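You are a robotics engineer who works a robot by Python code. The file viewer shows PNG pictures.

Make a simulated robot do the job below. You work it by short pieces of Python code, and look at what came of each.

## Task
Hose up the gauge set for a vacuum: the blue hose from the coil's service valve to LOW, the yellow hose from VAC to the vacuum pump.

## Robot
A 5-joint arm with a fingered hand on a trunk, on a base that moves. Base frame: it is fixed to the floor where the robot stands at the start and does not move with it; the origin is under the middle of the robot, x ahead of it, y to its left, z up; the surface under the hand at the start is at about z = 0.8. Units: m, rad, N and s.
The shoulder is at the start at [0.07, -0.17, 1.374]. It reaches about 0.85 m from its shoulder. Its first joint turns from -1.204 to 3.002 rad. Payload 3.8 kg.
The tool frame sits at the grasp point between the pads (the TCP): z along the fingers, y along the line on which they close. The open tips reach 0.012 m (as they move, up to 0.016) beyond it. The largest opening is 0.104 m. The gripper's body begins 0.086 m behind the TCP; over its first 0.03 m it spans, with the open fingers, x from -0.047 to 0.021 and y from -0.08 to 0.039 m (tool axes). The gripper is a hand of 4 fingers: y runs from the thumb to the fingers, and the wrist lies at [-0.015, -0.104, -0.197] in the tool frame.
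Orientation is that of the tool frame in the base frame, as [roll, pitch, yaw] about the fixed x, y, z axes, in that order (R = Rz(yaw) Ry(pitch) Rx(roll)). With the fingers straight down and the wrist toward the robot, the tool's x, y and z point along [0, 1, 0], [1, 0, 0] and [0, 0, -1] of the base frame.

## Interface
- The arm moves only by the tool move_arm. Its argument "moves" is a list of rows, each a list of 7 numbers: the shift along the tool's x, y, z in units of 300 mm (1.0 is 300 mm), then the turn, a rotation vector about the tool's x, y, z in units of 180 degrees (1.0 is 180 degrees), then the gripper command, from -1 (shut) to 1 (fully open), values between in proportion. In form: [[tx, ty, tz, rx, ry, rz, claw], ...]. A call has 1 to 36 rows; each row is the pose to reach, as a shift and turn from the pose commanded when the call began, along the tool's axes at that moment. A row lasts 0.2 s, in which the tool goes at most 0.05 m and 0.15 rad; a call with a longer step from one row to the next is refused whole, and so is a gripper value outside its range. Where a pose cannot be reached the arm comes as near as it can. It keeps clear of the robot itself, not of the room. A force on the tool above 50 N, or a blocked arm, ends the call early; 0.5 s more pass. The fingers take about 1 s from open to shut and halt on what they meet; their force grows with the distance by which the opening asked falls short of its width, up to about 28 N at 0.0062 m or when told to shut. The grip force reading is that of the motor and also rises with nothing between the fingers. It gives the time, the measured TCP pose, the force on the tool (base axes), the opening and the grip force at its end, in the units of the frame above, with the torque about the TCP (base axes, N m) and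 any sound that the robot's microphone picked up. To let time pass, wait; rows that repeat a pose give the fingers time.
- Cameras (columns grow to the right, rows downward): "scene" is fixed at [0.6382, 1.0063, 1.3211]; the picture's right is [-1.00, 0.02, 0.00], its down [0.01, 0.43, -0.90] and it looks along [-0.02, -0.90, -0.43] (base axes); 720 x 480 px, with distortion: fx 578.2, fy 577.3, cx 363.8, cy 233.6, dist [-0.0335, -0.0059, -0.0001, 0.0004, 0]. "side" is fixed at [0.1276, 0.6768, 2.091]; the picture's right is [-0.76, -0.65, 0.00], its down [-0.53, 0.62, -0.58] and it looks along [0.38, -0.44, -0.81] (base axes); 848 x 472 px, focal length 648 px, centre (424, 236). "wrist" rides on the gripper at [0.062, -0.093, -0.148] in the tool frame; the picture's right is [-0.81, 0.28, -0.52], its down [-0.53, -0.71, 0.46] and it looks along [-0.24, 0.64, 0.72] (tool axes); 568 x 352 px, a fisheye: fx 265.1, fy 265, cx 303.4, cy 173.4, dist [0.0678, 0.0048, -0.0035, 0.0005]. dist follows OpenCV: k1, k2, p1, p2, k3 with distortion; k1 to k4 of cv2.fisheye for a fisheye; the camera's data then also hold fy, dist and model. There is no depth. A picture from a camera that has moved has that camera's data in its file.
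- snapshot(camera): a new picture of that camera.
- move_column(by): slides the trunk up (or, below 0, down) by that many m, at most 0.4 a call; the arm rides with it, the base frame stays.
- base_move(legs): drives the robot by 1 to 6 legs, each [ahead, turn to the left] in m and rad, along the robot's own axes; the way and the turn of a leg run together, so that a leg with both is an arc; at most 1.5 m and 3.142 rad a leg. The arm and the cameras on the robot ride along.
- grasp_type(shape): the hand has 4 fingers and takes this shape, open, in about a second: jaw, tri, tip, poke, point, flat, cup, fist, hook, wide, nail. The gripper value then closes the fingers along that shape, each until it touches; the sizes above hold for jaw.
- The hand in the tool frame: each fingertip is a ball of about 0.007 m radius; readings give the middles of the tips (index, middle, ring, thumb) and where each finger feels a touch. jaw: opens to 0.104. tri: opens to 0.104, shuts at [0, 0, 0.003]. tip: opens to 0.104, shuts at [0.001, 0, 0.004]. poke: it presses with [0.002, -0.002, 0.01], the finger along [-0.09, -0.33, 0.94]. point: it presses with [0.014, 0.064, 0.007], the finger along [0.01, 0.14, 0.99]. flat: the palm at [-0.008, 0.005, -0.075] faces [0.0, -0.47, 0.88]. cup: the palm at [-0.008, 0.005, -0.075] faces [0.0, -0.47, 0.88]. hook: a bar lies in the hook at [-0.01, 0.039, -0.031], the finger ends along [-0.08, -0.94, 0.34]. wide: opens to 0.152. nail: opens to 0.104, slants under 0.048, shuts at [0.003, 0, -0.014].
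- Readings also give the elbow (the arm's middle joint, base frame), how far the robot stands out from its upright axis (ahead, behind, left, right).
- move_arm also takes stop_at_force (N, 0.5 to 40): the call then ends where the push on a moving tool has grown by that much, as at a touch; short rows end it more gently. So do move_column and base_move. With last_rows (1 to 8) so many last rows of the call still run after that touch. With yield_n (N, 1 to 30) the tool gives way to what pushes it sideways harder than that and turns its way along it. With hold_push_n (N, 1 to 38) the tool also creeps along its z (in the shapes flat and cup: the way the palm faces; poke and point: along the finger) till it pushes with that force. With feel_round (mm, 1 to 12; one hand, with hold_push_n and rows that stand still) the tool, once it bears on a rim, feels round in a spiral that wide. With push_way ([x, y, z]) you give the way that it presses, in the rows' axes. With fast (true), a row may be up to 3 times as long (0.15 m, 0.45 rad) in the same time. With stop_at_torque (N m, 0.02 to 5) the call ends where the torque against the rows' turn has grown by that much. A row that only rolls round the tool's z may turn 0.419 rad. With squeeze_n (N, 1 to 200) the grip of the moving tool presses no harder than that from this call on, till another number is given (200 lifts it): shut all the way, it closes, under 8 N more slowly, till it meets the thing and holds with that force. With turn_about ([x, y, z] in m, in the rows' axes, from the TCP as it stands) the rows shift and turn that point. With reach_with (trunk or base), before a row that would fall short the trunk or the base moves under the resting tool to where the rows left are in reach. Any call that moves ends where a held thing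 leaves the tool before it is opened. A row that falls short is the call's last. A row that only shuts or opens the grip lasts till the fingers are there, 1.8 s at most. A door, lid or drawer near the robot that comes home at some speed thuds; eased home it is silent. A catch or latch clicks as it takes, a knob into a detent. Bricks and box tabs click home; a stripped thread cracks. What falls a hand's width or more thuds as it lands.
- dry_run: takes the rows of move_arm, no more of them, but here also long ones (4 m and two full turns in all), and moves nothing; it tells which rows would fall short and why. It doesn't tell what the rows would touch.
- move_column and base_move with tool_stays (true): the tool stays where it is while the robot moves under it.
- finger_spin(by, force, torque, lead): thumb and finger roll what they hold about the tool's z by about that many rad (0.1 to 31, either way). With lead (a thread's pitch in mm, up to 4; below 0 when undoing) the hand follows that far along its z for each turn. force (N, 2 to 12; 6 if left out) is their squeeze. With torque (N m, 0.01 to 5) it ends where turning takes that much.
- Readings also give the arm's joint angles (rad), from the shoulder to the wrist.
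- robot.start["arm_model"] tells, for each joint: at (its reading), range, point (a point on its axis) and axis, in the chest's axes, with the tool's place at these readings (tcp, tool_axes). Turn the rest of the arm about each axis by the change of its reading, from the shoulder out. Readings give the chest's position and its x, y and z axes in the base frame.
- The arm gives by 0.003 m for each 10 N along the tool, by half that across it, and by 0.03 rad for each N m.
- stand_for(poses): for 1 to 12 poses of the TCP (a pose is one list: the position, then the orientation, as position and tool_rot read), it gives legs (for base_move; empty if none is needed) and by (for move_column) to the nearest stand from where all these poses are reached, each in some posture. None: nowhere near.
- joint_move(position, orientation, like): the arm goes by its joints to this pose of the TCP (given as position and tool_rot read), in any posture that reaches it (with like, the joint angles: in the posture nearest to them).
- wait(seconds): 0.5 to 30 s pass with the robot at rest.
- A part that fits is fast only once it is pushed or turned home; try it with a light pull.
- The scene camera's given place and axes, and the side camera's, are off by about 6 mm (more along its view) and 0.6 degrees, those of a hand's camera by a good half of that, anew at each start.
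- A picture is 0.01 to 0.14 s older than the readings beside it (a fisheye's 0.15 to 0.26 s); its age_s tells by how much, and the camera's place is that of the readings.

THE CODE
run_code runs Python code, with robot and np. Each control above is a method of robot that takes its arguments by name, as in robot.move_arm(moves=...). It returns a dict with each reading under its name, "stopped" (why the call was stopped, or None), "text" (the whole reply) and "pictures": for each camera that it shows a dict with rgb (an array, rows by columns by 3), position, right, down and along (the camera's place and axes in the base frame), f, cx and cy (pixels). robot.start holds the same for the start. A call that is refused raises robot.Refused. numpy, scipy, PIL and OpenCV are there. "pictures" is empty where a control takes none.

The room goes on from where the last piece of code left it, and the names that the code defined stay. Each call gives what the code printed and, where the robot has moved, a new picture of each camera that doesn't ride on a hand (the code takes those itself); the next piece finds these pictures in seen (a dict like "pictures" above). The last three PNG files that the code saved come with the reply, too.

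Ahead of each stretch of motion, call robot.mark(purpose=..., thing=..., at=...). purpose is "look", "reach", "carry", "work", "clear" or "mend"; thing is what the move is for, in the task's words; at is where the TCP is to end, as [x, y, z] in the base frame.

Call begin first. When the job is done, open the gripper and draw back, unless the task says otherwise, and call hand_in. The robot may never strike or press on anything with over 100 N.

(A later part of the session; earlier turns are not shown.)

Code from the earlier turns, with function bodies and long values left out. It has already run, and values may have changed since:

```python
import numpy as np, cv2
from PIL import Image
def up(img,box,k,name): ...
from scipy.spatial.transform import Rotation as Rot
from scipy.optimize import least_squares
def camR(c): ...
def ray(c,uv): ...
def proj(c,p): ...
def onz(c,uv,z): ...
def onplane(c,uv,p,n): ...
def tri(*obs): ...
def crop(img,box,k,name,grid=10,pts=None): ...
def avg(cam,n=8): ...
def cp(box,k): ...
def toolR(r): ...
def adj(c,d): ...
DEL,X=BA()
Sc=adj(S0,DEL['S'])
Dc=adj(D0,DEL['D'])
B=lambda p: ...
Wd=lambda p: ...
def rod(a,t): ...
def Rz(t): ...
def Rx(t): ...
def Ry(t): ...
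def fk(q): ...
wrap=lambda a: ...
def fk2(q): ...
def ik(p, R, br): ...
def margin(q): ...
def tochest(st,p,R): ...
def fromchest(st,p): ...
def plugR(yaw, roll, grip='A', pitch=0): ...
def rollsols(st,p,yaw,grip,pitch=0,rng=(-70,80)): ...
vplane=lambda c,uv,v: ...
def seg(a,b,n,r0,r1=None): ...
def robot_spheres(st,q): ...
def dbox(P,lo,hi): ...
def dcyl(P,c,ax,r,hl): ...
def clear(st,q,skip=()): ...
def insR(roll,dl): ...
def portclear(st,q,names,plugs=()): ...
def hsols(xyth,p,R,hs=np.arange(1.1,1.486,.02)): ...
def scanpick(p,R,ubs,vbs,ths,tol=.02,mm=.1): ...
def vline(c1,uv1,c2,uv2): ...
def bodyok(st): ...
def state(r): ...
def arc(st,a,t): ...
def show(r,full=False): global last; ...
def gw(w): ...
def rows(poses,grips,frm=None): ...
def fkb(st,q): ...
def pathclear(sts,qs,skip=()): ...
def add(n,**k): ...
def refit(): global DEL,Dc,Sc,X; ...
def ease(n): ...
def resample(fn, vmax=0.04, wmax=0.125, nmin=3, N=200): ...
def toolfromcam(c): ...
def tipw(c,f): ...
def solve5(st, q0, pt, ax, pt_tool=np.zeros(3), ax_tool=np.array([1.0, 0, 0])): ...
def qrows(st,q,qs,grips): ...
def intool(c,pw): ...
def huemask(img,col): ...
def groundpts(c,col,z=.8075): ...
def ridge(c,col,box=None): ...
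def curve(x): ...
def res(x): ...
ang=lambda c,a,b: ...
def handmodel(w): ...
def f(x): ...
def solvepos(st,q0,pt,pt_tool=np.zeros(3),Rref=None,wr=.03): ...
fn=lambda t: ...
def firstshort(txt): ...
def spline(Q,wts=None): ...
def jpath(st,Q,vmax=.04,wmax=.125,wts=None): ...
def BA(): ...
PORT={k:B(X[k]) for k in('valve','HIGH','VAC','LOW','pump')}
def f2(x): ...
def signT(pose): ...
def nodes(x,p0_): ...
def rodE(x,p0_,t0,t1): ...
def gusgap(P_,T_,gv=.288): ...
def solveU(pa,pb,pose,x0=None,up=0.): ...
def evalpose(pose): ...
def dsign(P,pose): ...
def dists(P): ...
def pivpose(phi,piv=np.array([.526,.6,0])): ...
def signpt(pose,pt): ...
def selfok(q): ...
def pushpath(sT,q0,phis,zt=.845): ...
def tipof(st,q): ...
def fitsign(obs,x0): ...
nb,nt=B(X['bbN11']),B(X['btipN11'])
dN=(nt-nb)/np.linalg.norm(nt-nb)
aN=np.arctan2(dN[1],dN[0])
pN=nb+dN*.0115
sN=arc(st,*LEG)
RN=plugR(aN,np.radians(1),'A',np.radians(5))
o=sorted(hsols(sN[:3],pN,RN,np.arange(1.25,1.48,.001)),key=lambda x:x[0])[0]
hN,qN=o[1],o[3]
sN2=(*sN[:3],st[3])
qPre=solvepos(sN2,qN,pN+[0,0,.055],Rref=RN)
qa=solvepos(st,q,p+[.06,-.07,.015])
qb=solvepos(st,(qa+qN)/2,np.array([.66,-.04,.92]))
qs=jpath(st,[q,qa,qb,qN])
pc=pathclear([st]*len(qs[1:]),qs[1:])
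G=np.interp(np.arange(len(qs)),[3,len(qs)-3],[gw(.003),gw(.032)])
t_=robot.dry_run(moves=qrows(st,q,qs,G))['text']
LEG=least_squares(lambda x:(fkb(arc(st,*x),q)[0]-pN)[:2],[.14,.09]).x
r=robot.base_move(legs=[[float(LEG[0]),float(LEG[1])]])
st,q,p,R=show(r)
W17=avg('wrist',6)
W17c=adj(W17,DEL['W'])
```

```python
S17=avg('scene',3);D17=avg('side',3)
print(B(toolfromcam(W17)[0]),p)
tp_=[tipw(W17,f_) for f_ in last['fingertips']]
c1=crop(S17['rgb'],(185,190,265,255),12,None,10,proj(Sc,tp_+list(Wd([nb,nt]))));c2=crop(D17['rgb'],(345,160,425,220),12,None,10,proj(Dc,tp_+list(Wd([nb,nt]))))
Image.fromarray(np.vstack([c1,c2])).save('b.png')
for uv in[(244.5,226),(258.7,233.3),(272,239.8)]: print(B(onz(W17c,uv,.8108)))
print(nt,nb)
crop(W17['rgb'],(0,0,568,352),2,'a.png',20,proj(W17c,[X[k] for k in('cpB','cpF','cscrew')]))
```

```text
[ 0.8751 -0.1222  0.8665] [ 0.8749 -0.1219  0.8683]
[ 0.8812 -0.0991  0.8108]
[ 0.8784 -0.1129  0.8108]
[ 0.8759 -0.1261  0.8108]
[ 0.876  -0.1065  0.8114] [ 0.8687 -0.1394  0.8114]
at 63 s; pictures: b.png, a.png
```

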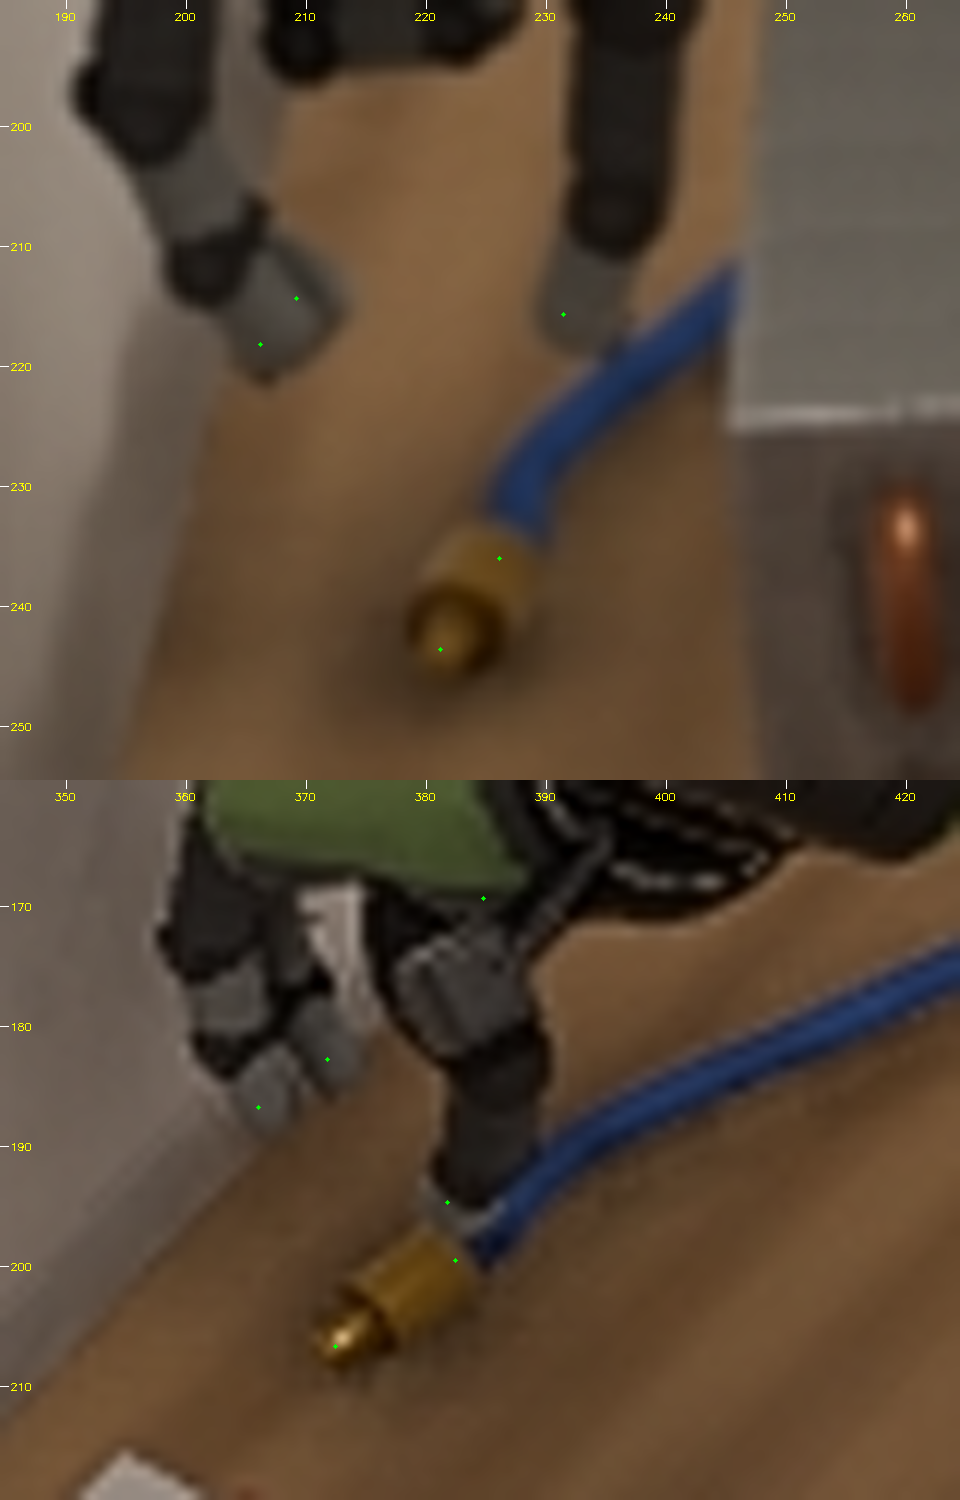

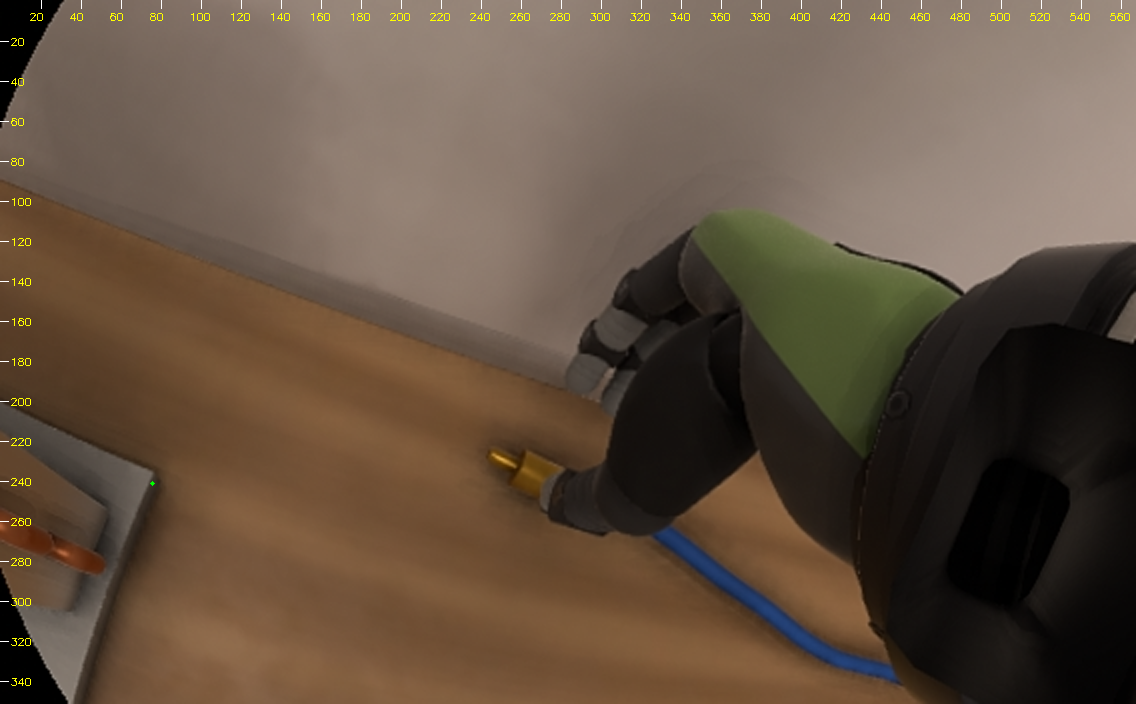

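```python
def nudge(d,grip,ax=None,**k):
    st,q,p,R=state(last);pm,Rm=fkb(st,q)
    q1=solvepos(st,q,pm+d,Rref=Rm if ax is None else ax)
    print('turn',np.degrees(Rot.from_matrix(Rm.T@fkb(st,q1)[1]).as_rotvec()).round(2))
    return show(robot.move_arm(moves=qrows(st,q,[q1],grip),**k))
st,q,p,R=nudge([0,-.0035,-.002],gw(.029))
r=robot.move_column(by=float(.817-p[2]));st,q,p,R=show(r)
W18=avg('wrist',6);W18c=adj(W18,DEL['W'])
crop(W18['rgb'],(230,160,330,260),10,'b.png',10,proj(W18c,[tipw(W18,f_) for f_ in last['fingertips']]))
```

```text
turn [ 0.02 -0.01  0.01]
t 63.9 stopped None | base [0.2224 0.0602] hd 64.2 h 1.4153 q [-0.993  1.115  1.257 -0.351  2.304]
  tcp [ 0.8735 -0.1265  0.8638] x [0.2138 0.9732 0.0849] y [ 0.9769 -0.2127 -0.0215] F [-0.7093 -0.9256  0.3   ] M [-0.0431 -0.0253  0.    ] w 0.0297 gf 0.1
   fingertips: [[0.0092, 0.0199, 0.0034], [-0.0081, 0.0211, 0.0023], [-0.0258, -0.0073, -0.0559], [-0.0003, -0.019, 0.0018]]
   joints allow a turn about the tool's z of: [0.0, 0.0]
t 65.0 stopped None | base [0.2206 0.0605] hd 64.2 h 1.3693 q [-0.993  1.117  1.262 -0.354  2.306]
  tcp [ 0.8729 -0.1264  0.8207] x [0.2118 0.9736 0.0849] y [ 0.9773 -0.2109 -0.0205] F [-0.3408  0.5421 -0.1   ] M [ 0.0386 -0.0145 -0.02  ] w 0.0272 gf 0.0
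   fingertips: [[0.0089, 0.0218, 0.0039], [-0.0092, 0.0202, 0.0046], [-0.0257, -0.0067, -0.0547], [0.0003, -0.023, 0.0029]]
at 65 s; pictures: scene, side, b.png
```

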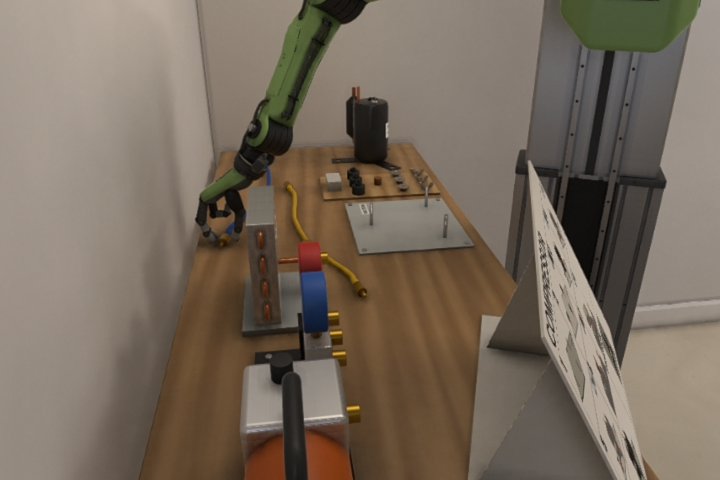

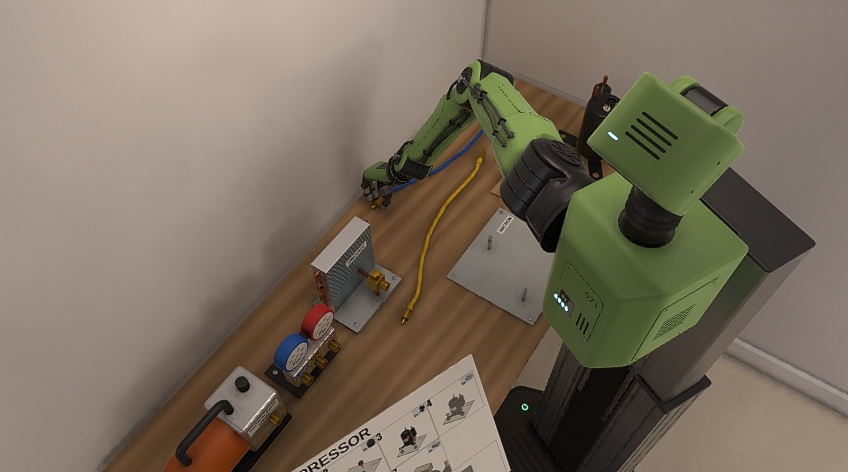

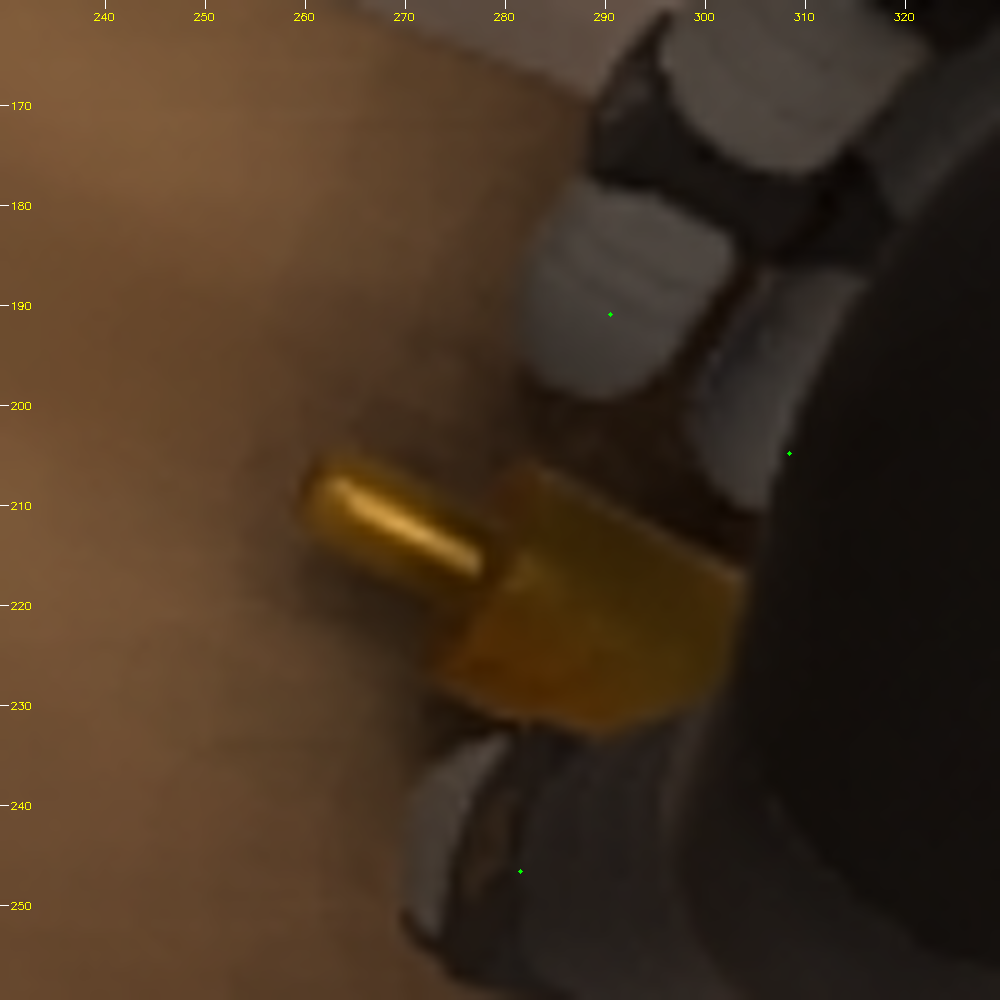

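```python
pc_,Rc_=toolfromcam(W18);print('tcp by cam',B(pc_))
pf=onz(W18c,(277.3,216.3),.8108);pt_=onz(W18c,(261.5,208),.8108)
dz=np.array([0,0,pc_[2]-.8135]);ft=intool(W18,pf+dz);print('front in tool after descent',ft,'tip',intool(W18,pt_+dz))
if .0095<ft[0]<.0145 and abs(ft[1])<.004:
    r=robot.move_column(by=-.011,stop_at_force=3);st,q,p,R=show(r)
    r=robot.move_arm(moves=[[0,0,0,0,0,0,-1]],squeeze_n=200);st,q,p,R=show(r)
    W19=avg('wrist',6);W19c=adj(W19,DEL['W'])
    crop(W19['rgb'],(230,160,330,260),10,'b.png',10,proj(W19c,[tipw(W19,f_) for f_ in last['fingertips']]))
```

```text
tcp by cam [ 0.874  -0.1255  0.8199]
front in tool after descent [ 0.0097 -0.0001  0.0036] tip [ 0.0228 -0.0003  0.0047]
t 66.3 stopped the force on the tool changed by as much as was asked; the commanded pose is now the measured one | base [0.2213 0.0599] hd 64.2 h 1.3641 q [-0.984  1.11   1.255 -0.353  2.295]
  tcp [ 0.8745 -0.1266  0.8137] x [0.2118 0.9736 0.0849] y [ 0.9773 -0.2109 -0.0205] F [-0.1421  0.5194  1.1   ] M [0.   0.   0.02] w 0.0286 gf 0.1
   fingertips: [[0.0089, 0.0218, 0.0039], [-0.0094, 0.0217, 0.0043], [-0.0257, -0.0067, -0.0547], [0.0003, -0.023, 0.0029]]
   touch: [-, [-0.0128, 0.0196, 0.0119], -, -]
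   stopped: the force on the tool changed by as much as was asked; the commanded pose is now the measured one
t 67.4 stopped None | base [0.2208 0.0602] hd 64.2 h 1.3640 q [-0.988  1.112  1.255 -0.351  2.297]
  tcp [ 0.8742 -0.1265  0.8142] x [0.2118 0.9734 0.0869] y [ 0.9773 -0.2108 -0.0205] F [-0.0792 -0.6955  0.2   ] M [ 0.0287 -0.0133  0.    ] w 0.0112 gf 28.0
   mean force: [-0.02, -0.14, 0.13]
   fingertips: [[0.0104, 0.0122, 0.004], [-0.0089, 0.0134, 0.0041], [-0.0254, -0.007, -0.0562], [0.0002, -0.0135, 0.0032]]
   touch: [[0.009, 0.0073, 0.0041], [-0.009, 0.0087, 0.0031], -, [0.0003, -0.0083, 0.0027]]
   joints allow a turn about the tool's z of: [0.0, 0.0]
at 67 s; pictures: scene, side, b.png
```

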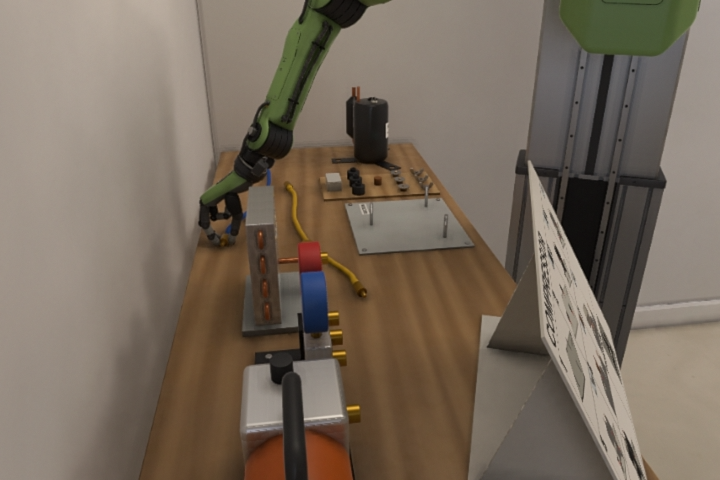

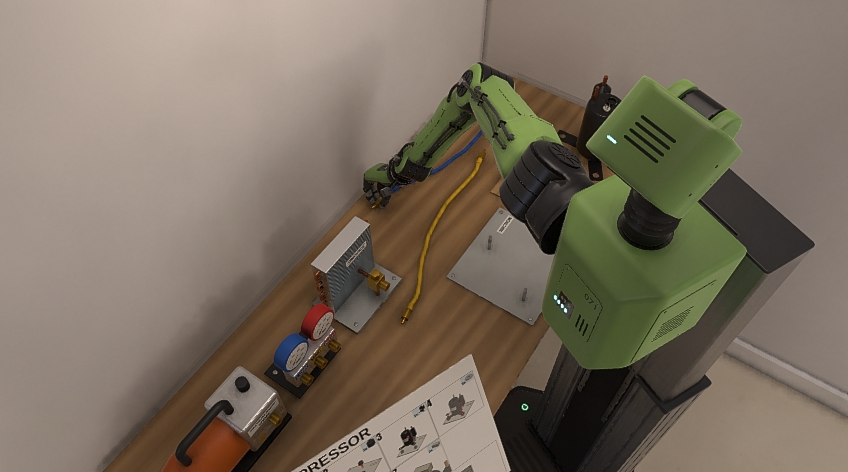

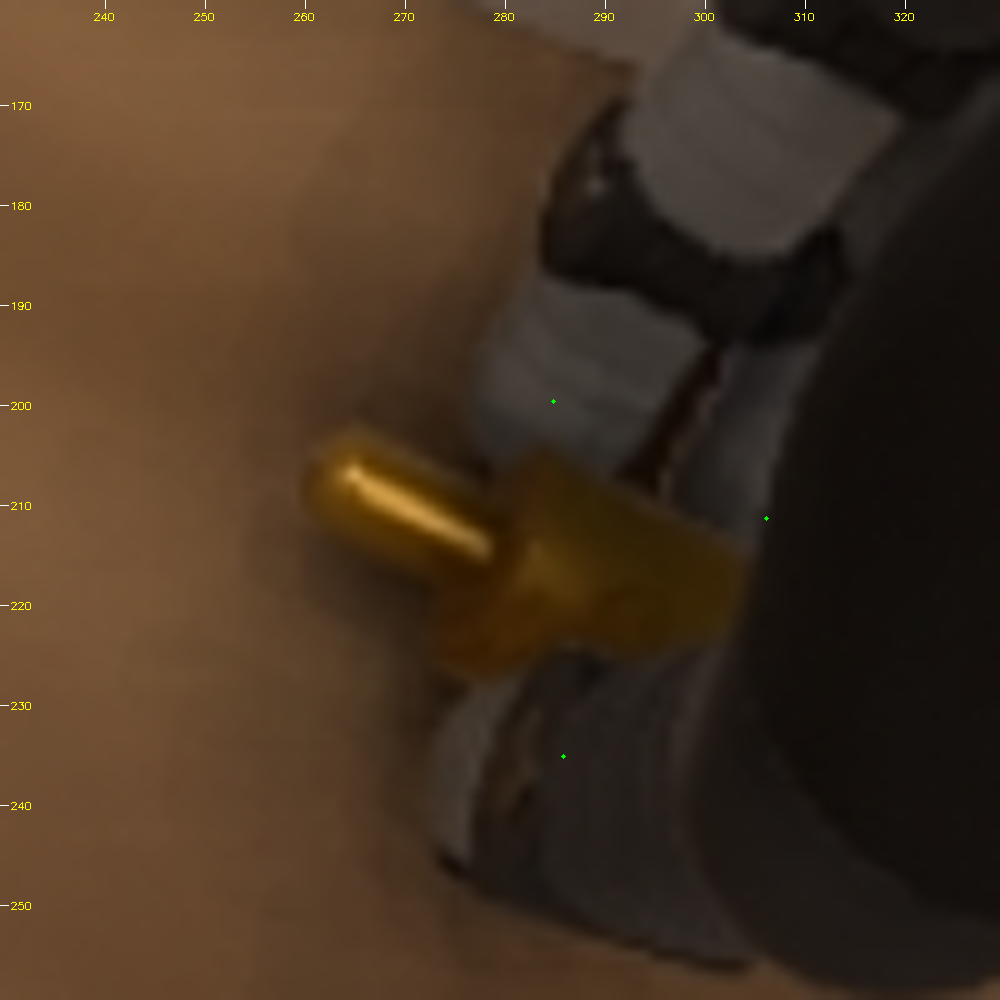

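```python
st,q,p,R=state(last);pm,Rm=fkb(st,q)
q1=solvepos(st,q,pm-np.array([.21,.977,0])*.004+[0,0,0.0003],Rref=Rm);print(np.degrees(Rot.from_matrix(Rm.T@fkb(st,q1)[1]).as_rotvec()))
r=robot.move_arm(moves=qrows(st,q,[q,q1,q1,q1],[gw(.023),gw(.023),gw(.023),-1]));st,q,p,R=show(r)
W19=avg('wrist',6);W19c=adj(W19,DEL['W'])
crop(W19['rgb'],(230,160,330,260),10,'b.png',10,proj(W19c,[tipw(W19,f_) for f_ in last['fingertips']]))
```

```text
[ 0.2012 -0.1632  0.108 ]
t 69.7 stopped None | base [0.2221 0.0617] hd 64.2 h 1.3640 q [-0.997  1.115  1.248 -0.34   2.304]
  tcp [ 0.8732 -0.1311  0.8144] x [0.2138 0.9732 0.0849] y [ 0.9769 -0.2126 -0.0225] F [-0.2754  0.2327 -0.8   ] M [ 0.0309  0.0065 -0.02  ] w 0.0112 gf 27.6
   mean force: [-0.03, -0.11, 0.31]
   fingertips: [[0.009, 0.0121, 0.0031], [-0.0077, 0.0123, 0.0036], [-0.0254, -0.007, -0.0562], [0.0002, -0.0135, 0.0032]]
   touch: [[0.008, 0.0075, 0.0033], [-0.0089, 0.0089, 0.0029], -, [0.0005, -0.0092, 0.0036]]
   joints allow a turn about the tool's z of: [0.0, 0.0]
at 70 s; pictures: scene, side, b.png
```

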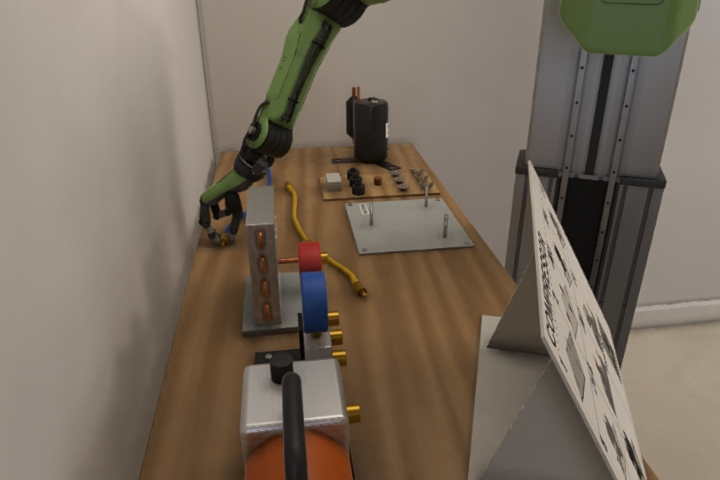

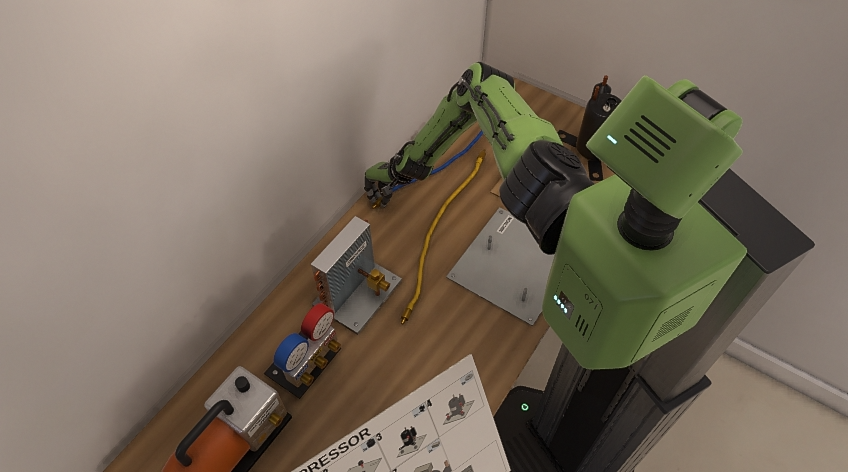

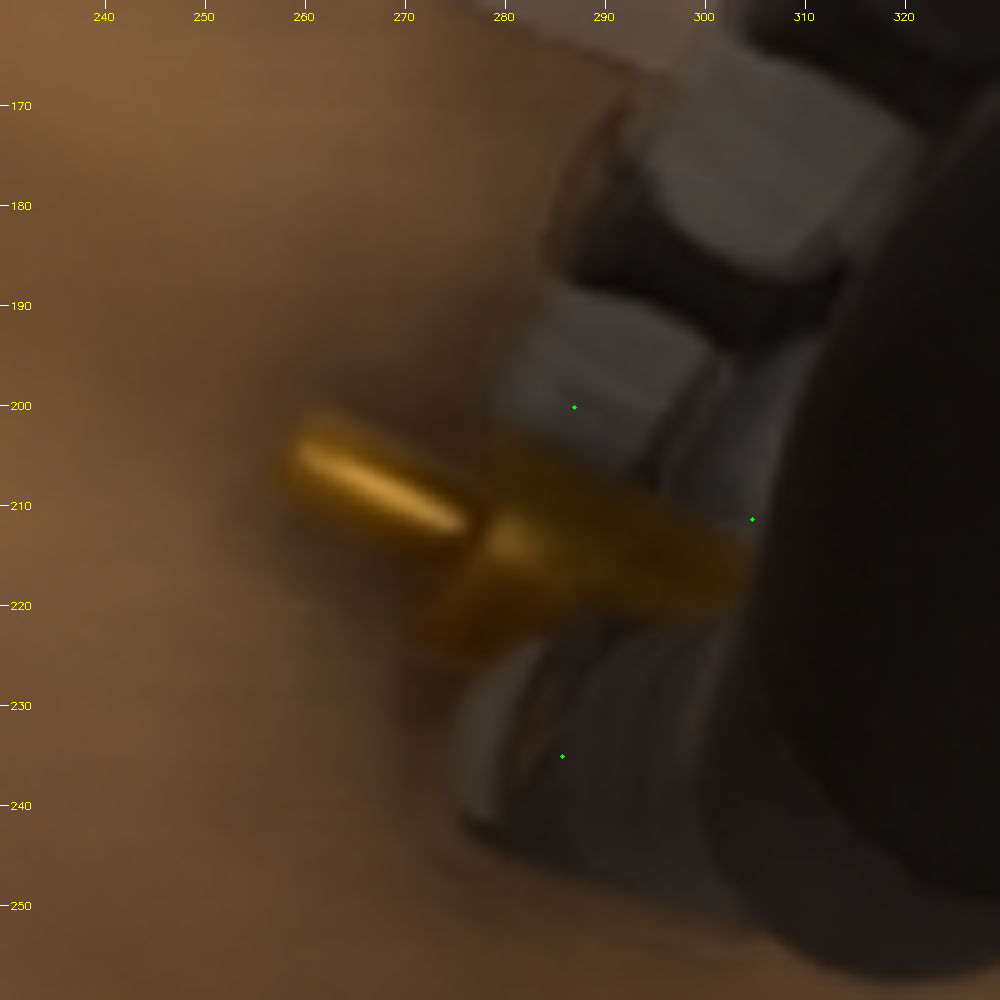

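```python
def plug_outline(c,front,ax):
    # world points of the plug's rims and silhouette lines as seen by camera c
    ax=ax/np.linalg.norm(ax);vw=front-np.array(c['position']);n=np.cross(ax,vw);n/=np.linalg.norm(n);m=np.cross(n,ax)
    t=np.linspace(0,2*np.pi,40)[:,None];L=[]
    ring=lambda s_,r_:front+ax*s_+r_*(np.cos(t)*n+np.sin(t)*m)
    L+=[ring(0,.00875),ring(.0126,.0035),ring(-.024,.00875),ring(-.0397,.0066)]
    for sg in(1,-1):
        L+=[np.array([front+ax*s_+sg*n*r_ for s_ in ss]) for ss,r_ in(((0,.0126),.0035),((0,-.024),.00875),((-.024,-.0397),.0066))]
    return [proj(c,x) for x in L]
def overlay(c,box,k,lines,name=None,gamma=.65,pts=None):
    im=((c['rgb']/255.)**gamma*255).astype(np.uint8);o=crop(im,box,k,None,10,pts)
    for l in lines: cv2.polylines(o,[np.round((l-[box[0],box[1]]+.5)*k).astype(np.int32)],False,(0,255,255),1)
    if name: Image.fromarray(o).save(name)
    return o
W19=avg('wrist',8);W19c=adj(W19,DEL['W']);pc_,Rc_=toolfromcam(W19)
PF=np.array([.0125,-.0005,.0038]);PA=np.array([1,0,.085]);PA/=np.linalg.norm(PA)
overlay(W19c,(240,170,330,250),12,plug_outline(W19c,pc_+Rc_@PF,Rc_@PA),'b.png')
```

```text
at 71 s; pictures: b.png
```

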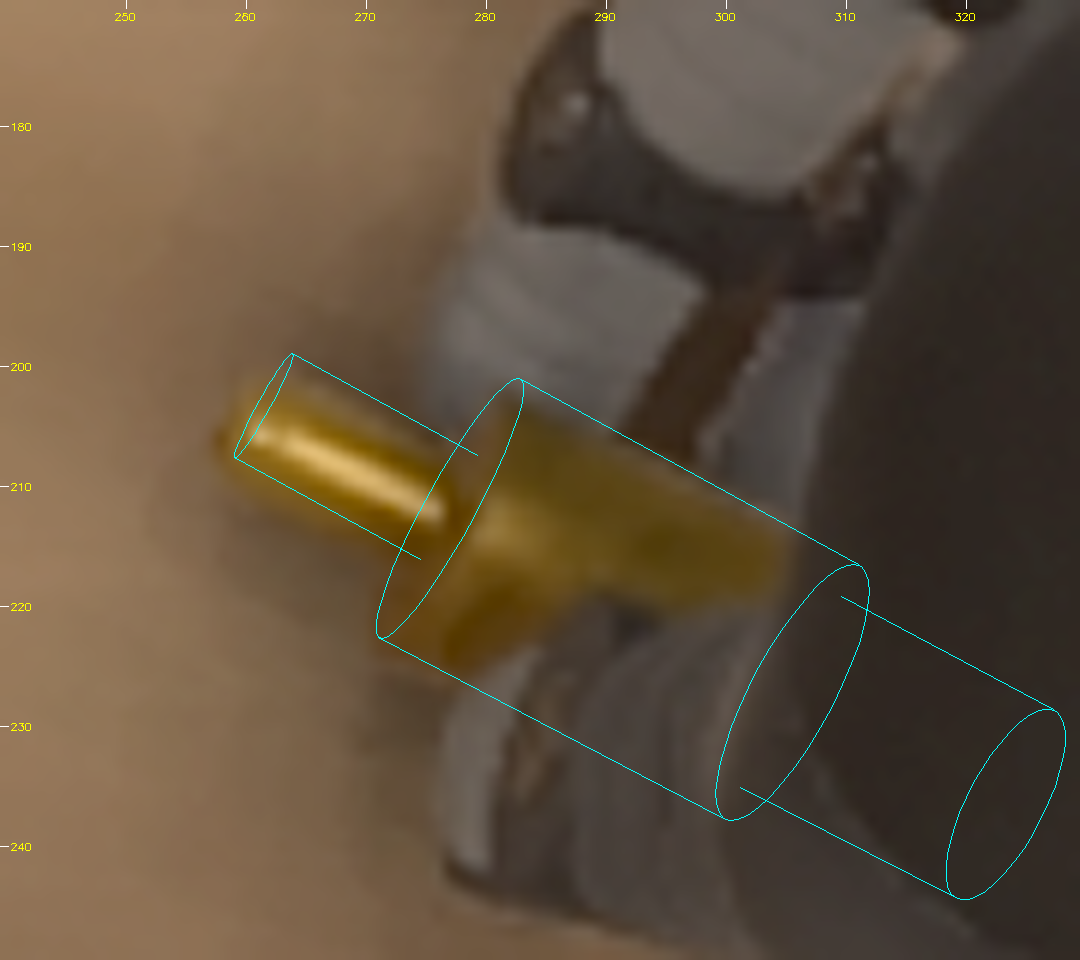

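```python
robot.mark(purpose='carry',thing='blue hose end to LOW',at=[float(x) for x in Wd(PORT['LOW']-[.03,0,0])])
r=robot.move_column(by=.06);st,q,p,R=show(r)
_=avg('wrist',3);W20=avg('wrist',6);W20c=adj(W20,DEL['W']);pc_,Rc_=toolfromcam(W20)
PF=np.array([.0127,-.0015,.0040]);PA=np.array([1,-.04,.085]);PA/=np.linalg.norm(PA)
overlay(W20c,(240,170,330,250),12,plug_outline(W20c,pc_+Rc_@PF,Rc_@PA),'b.png')
```

```text
t 71.8 stopped None | base [0.2212 0.0592] hd 64.2 h 1.4246 q [-0.983  1.105  1.239 -0.337  2.29 ]
  tcp [ 0.8738 -0.1309  0.874 ] x [0.2147 0.9726 0.0889] y [ 0.9767 -0.2136 -0.0215] F [ 0.0654 -0.3094 -0.3   ] M [ 0.0838 -0.0599  0.02  ] w 0.0076 gf 28.5
   fingertips: [[0.0109, 0.0085, 0.0037], [-0.0094, 0.0134, 0.0029], [-0.0251, -0.0033, -0.0659], [-0.0002, -0.0135, 0.0015]]
   touch: [[0.0106, 0.0078, 0.004], [-0.0096, 0.0091, 0.0026], -, [-0.0001, -0.0087, 0.0028]]
at 72 s; pictures: scene, side, b.png
```

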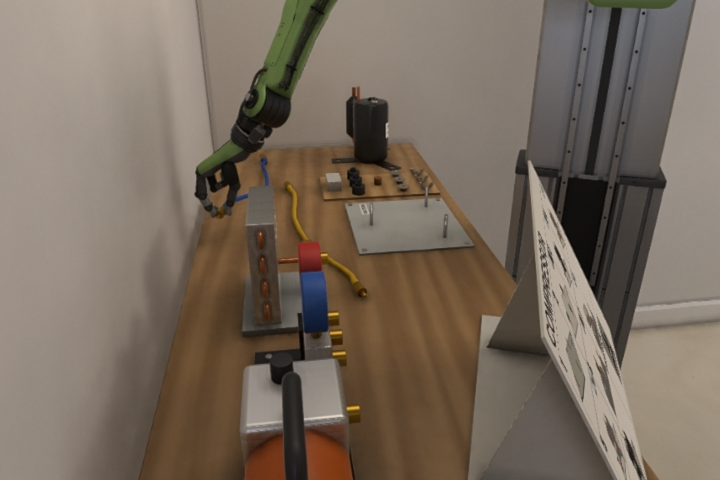

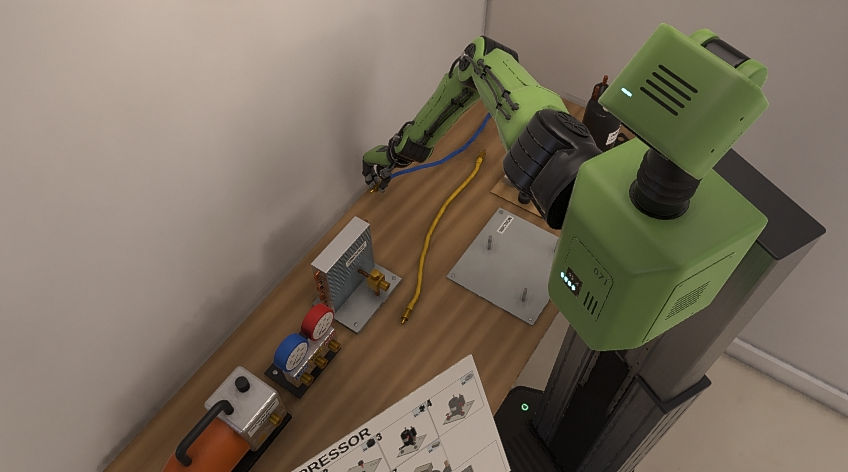

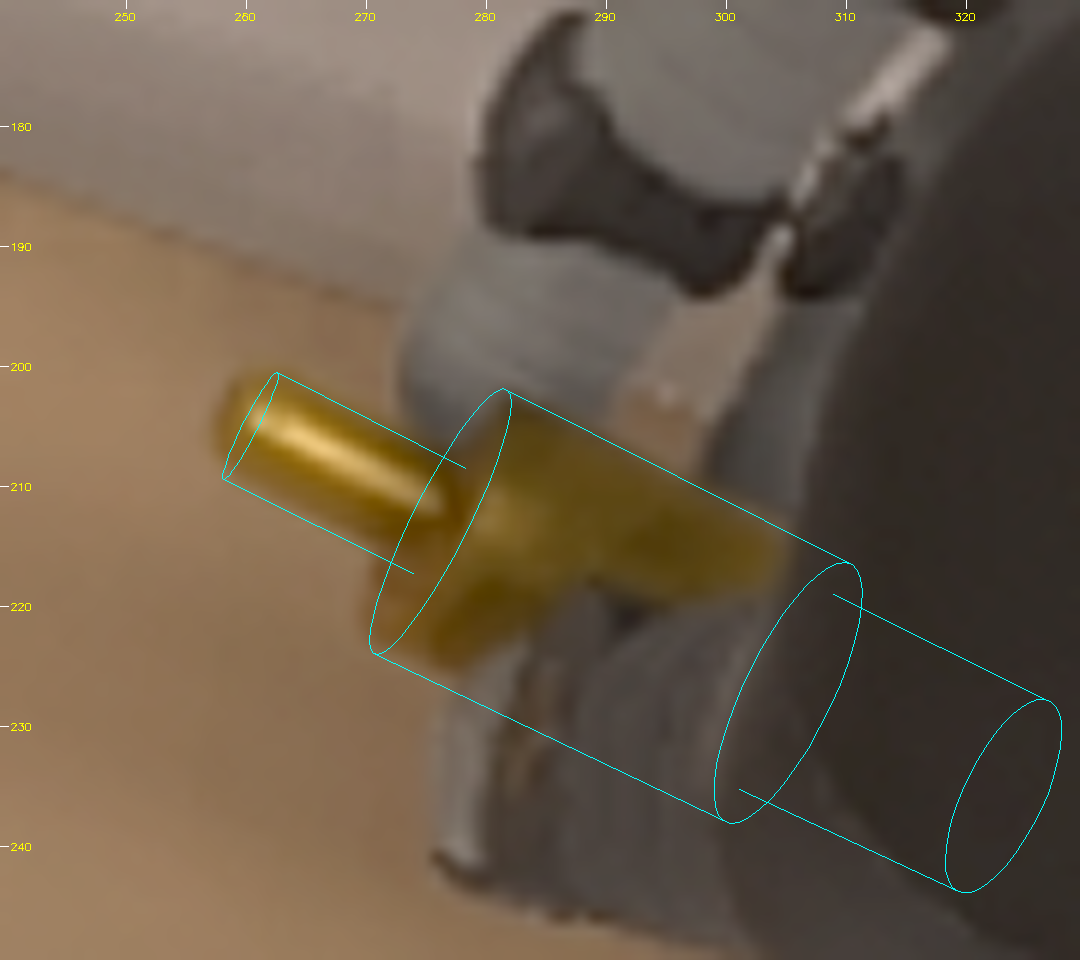

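```python
r=robot.move_column(by=-.0585);st,q,p,R=show(r)
r=robot.move_arm(moves=[[0,0,0,0,0,0,gw(.024)]]);st,q,p,R=show(r)
_=avg('wrist',4);W21=avg('wrist',6);W21c=adj(W21,DEL['W']);pc_,Rc_=toolfromcam(W21)
overlay(W21c,(240,170,330,250),12,plug_outline(W21c,pc_+Rc_@PF,Rc_@PA),'b.png')
```

```text
t 73.1 stopped None | base [0.2218 0.0604] hd 64.2 h 1.3659 q [-0.99   1.11   1.243 -0.337  2.297]
  tcp [ 0.8743 -0.1319  0.8155] x [0.2138 0.9731 0.0859] y [ 0.9769 -0.2126 -0.0225] F [-0.7181 -0.1195 -0.6   ] M [0.0309 0.0065 0.01  ] w 0.0076 gf 28.2
   fingertips: [[0.0091, 0.0098, 0.0042], [-0.0102, 0.0122, 0.0034], [-0.0251, -0.0033, -0.0659], [-0.0002, -0.0135, 0.0015]]
   touch: [[0.0082, 0.0087, 0.004], [-0.0102, 0.0073, 0.0037], -, [0.0002, -0.0088, 0.0032]]
t 74.4 stopped None | base [0.2217 0.0603] hd 64.2 h 1.3664 q [-0.988  1.108  1.243 -0.337  2.295]
  tcp [ 0.8736 -0.1295  0.8143] x [0.2138 0.9731 0.0859] y [ 0.9769 -0.2126 -0.0225] F [-0.8716  0.3006  0.    ] M [-0.0099  0.0011  0.03  ] w 0.0231 gf 0.0
   mean force: [0.02, 0.07, -0.43]
   fingertips: [[0.0084, 0.0191, 0.0036], [-0.009, 0.0179, 0.0046], [-0.0257, -0.0079, -0.0574], [0.0008, -0.0193, 0.0031]]
   joints allow a turn about the tool's z of: [0.0, 0.0]
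at 74 s; pictures: scene, side, b.png
```

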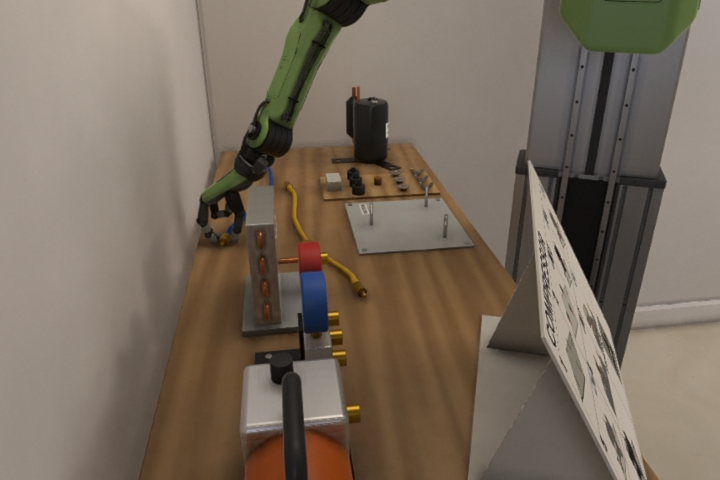

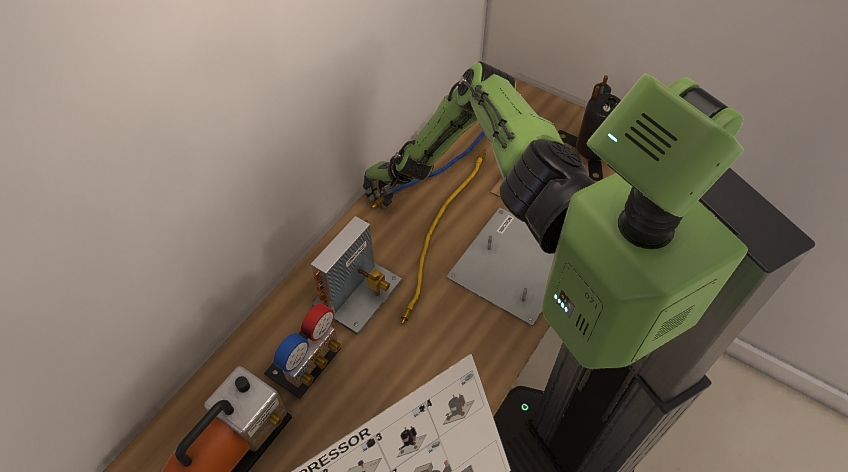

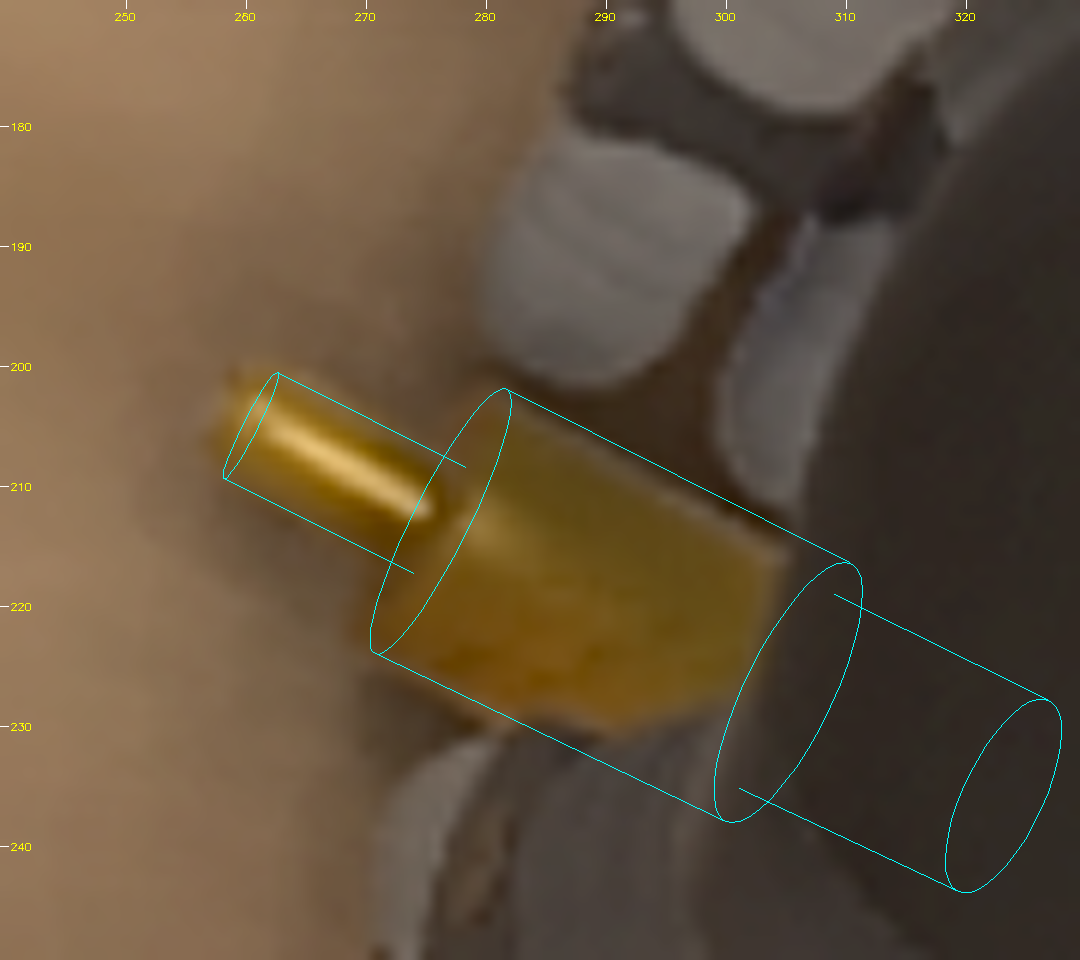

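```python
r=robot.move_arm(moves=[[0,0,0,0,0,0,-1]],squeeze_n=15);st,q,p,R=show(r)
ims=[];import time
for i in range(4):
    c=avg('wrist',1 if i==0 else 3);cc=adj(c,DEL['W']);pc_,Rc_=toolfromcam(c)
    ims.append(overlay(cc,(250,170,320,250),7,plug_outline(cc,pc_+Rc_@PF,Rc_@PA)));time.sleep(.7)
Image.fromarray(np.vstack([np.hstack(ims[:2]),np.hstack(ims[2:])])).save('b.png')
```

```text
t 75.3 stopped None | base [0.2218 0.0603] hd 64.2 h 1.3664 q [-0.988  1.108  1.243 -0.337  2.295]
  tcp [ 0.8737 -0.1295  0.8142] x [0.2119 0.9737 0.0839] y [ 0.9773 -0.2107 -0.0225] F [-0.5873 -0.7383 -0.1   ] M [-0.0176  0.0221  0.    ] w 0.0117 gf 14.2
   mean force: [0.09, 0.22, 0.21]
   fingertips: [[0.0084, 0.0115, 0.0038], [-0.0087, 0.0124, 0.0046], [-0.0254, -0.0068, -0.0556], [-0.0006, -0.0156, 0.0028]]
   touch: [[0.0092, 0.0066, 0.0064], [-0.0093, 0.0066, 0.0049], -, [-0.001, -0.01, 0.0038]]
   joints allow a turn about the tool's z of: [0.0, 0.0]
at 75 s; pictures: scene, side, b.png
```

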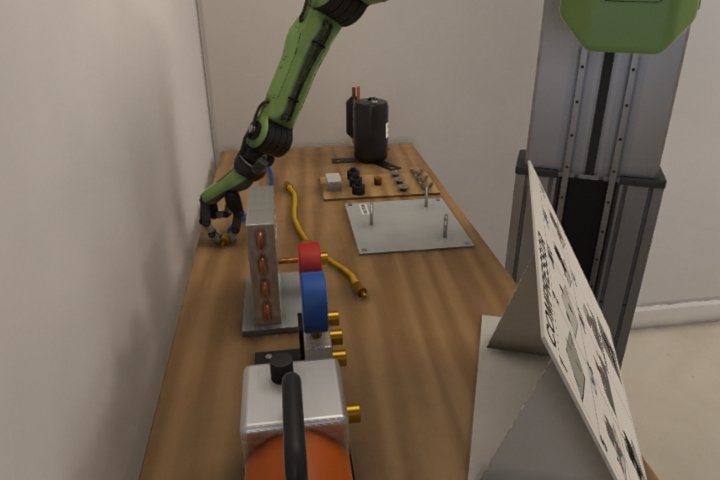

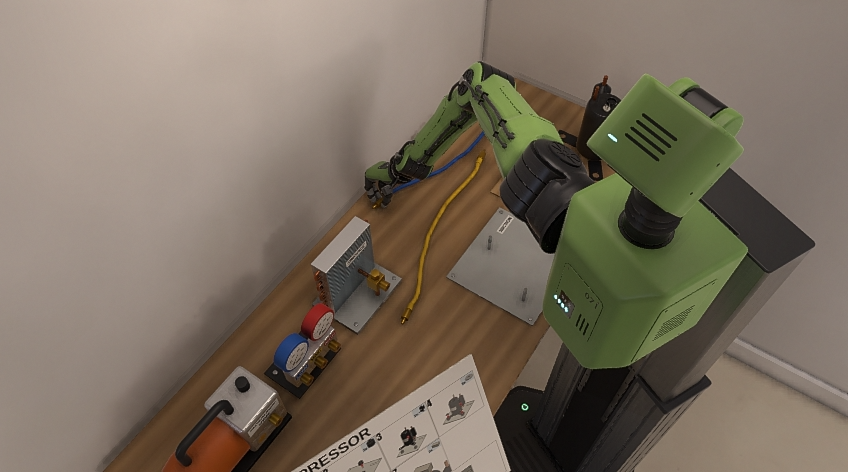

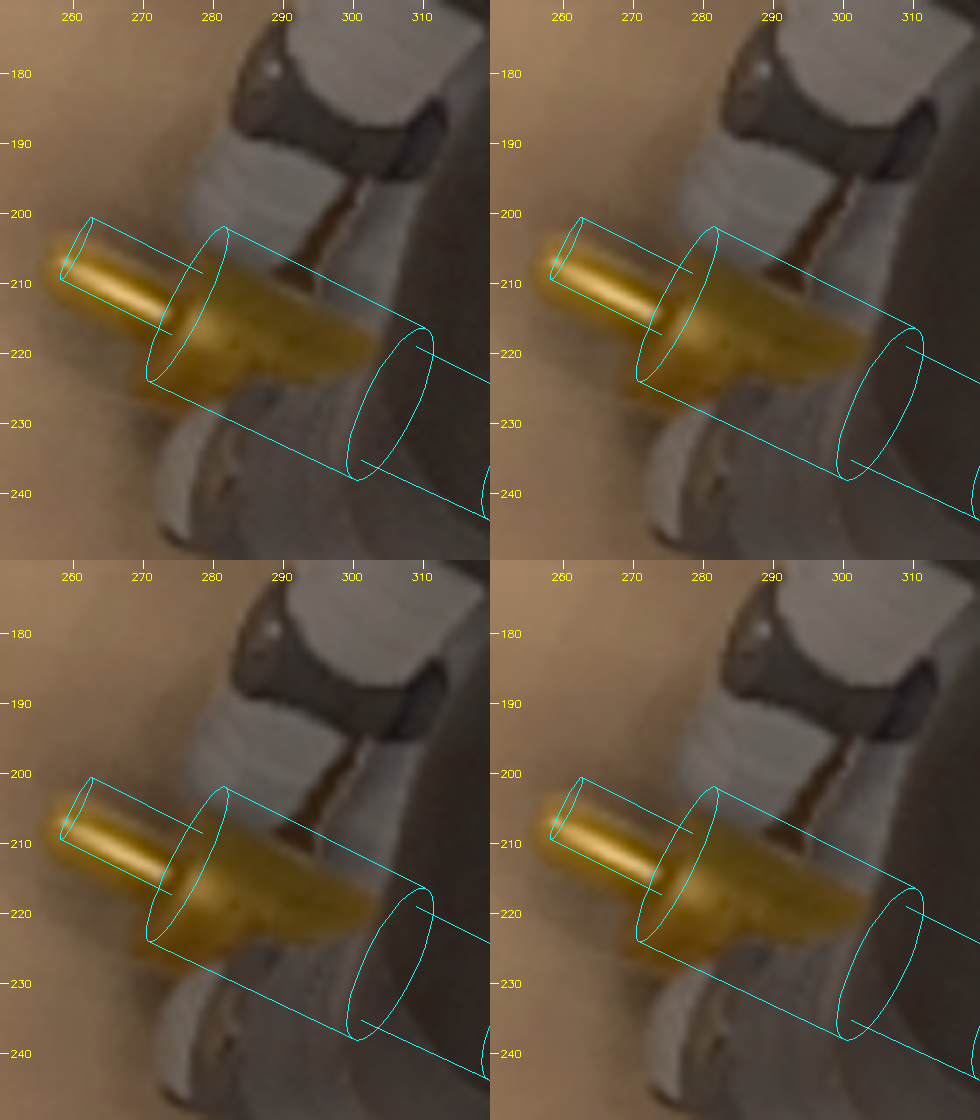

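```python
def handview(name='b.png',n=6,box=(240,170,330,250),k=12):
    _=avg('wrist',3);c=avg('wrist',n);cc=adj(c,DEL['W']);pc_,Rc_=toolfromcam(c)
    overlay(cc,box,k,plug_outline(cc,pc_+Rc_@PF,Rc_@PA),name);return c,cc
r=robot.move_column(by=.09);st,q,p,R=show(r)
PF=np.array([.0130,-.0035,.0048]);PA=np.array([1,-.04,.085]);PA/=np.linalg.norm(PA)
W22,W22c=handview()
crop(W22['rgb'],(0,0,568,352),2,'a.png',20)
```

```text
t 76.7 stopped the held thing left the tool; the commanded pose is now the measured one | base [0.2236 0.06  ] hd 64.2 h 1.4002 q [-0.984  1.107  1.239 -0.335  2.292]
  tcp [ 0.8757 -0.1308  0.8492] x [0.2118 0.9734 0.0869] y [ 0.9773 -0.2108 -0.0205] F [ 0.156   0.4855 -0.2   ] M [0.0023 0.0199 0.04  ] w 0.0 gf 15.0
   fingertips: [[0.0088, 0.0028, 0.004], [-0.0094, 0.0027, 0.0028], [-0.0245, -0.0069, -0.0565], [-0.0002, -0.004, 0.0025]]
   stopped: the held thing left the tool; the commanded pose is now the measured one
at 77 s; pictures: scene, side, b.png, a.png
```

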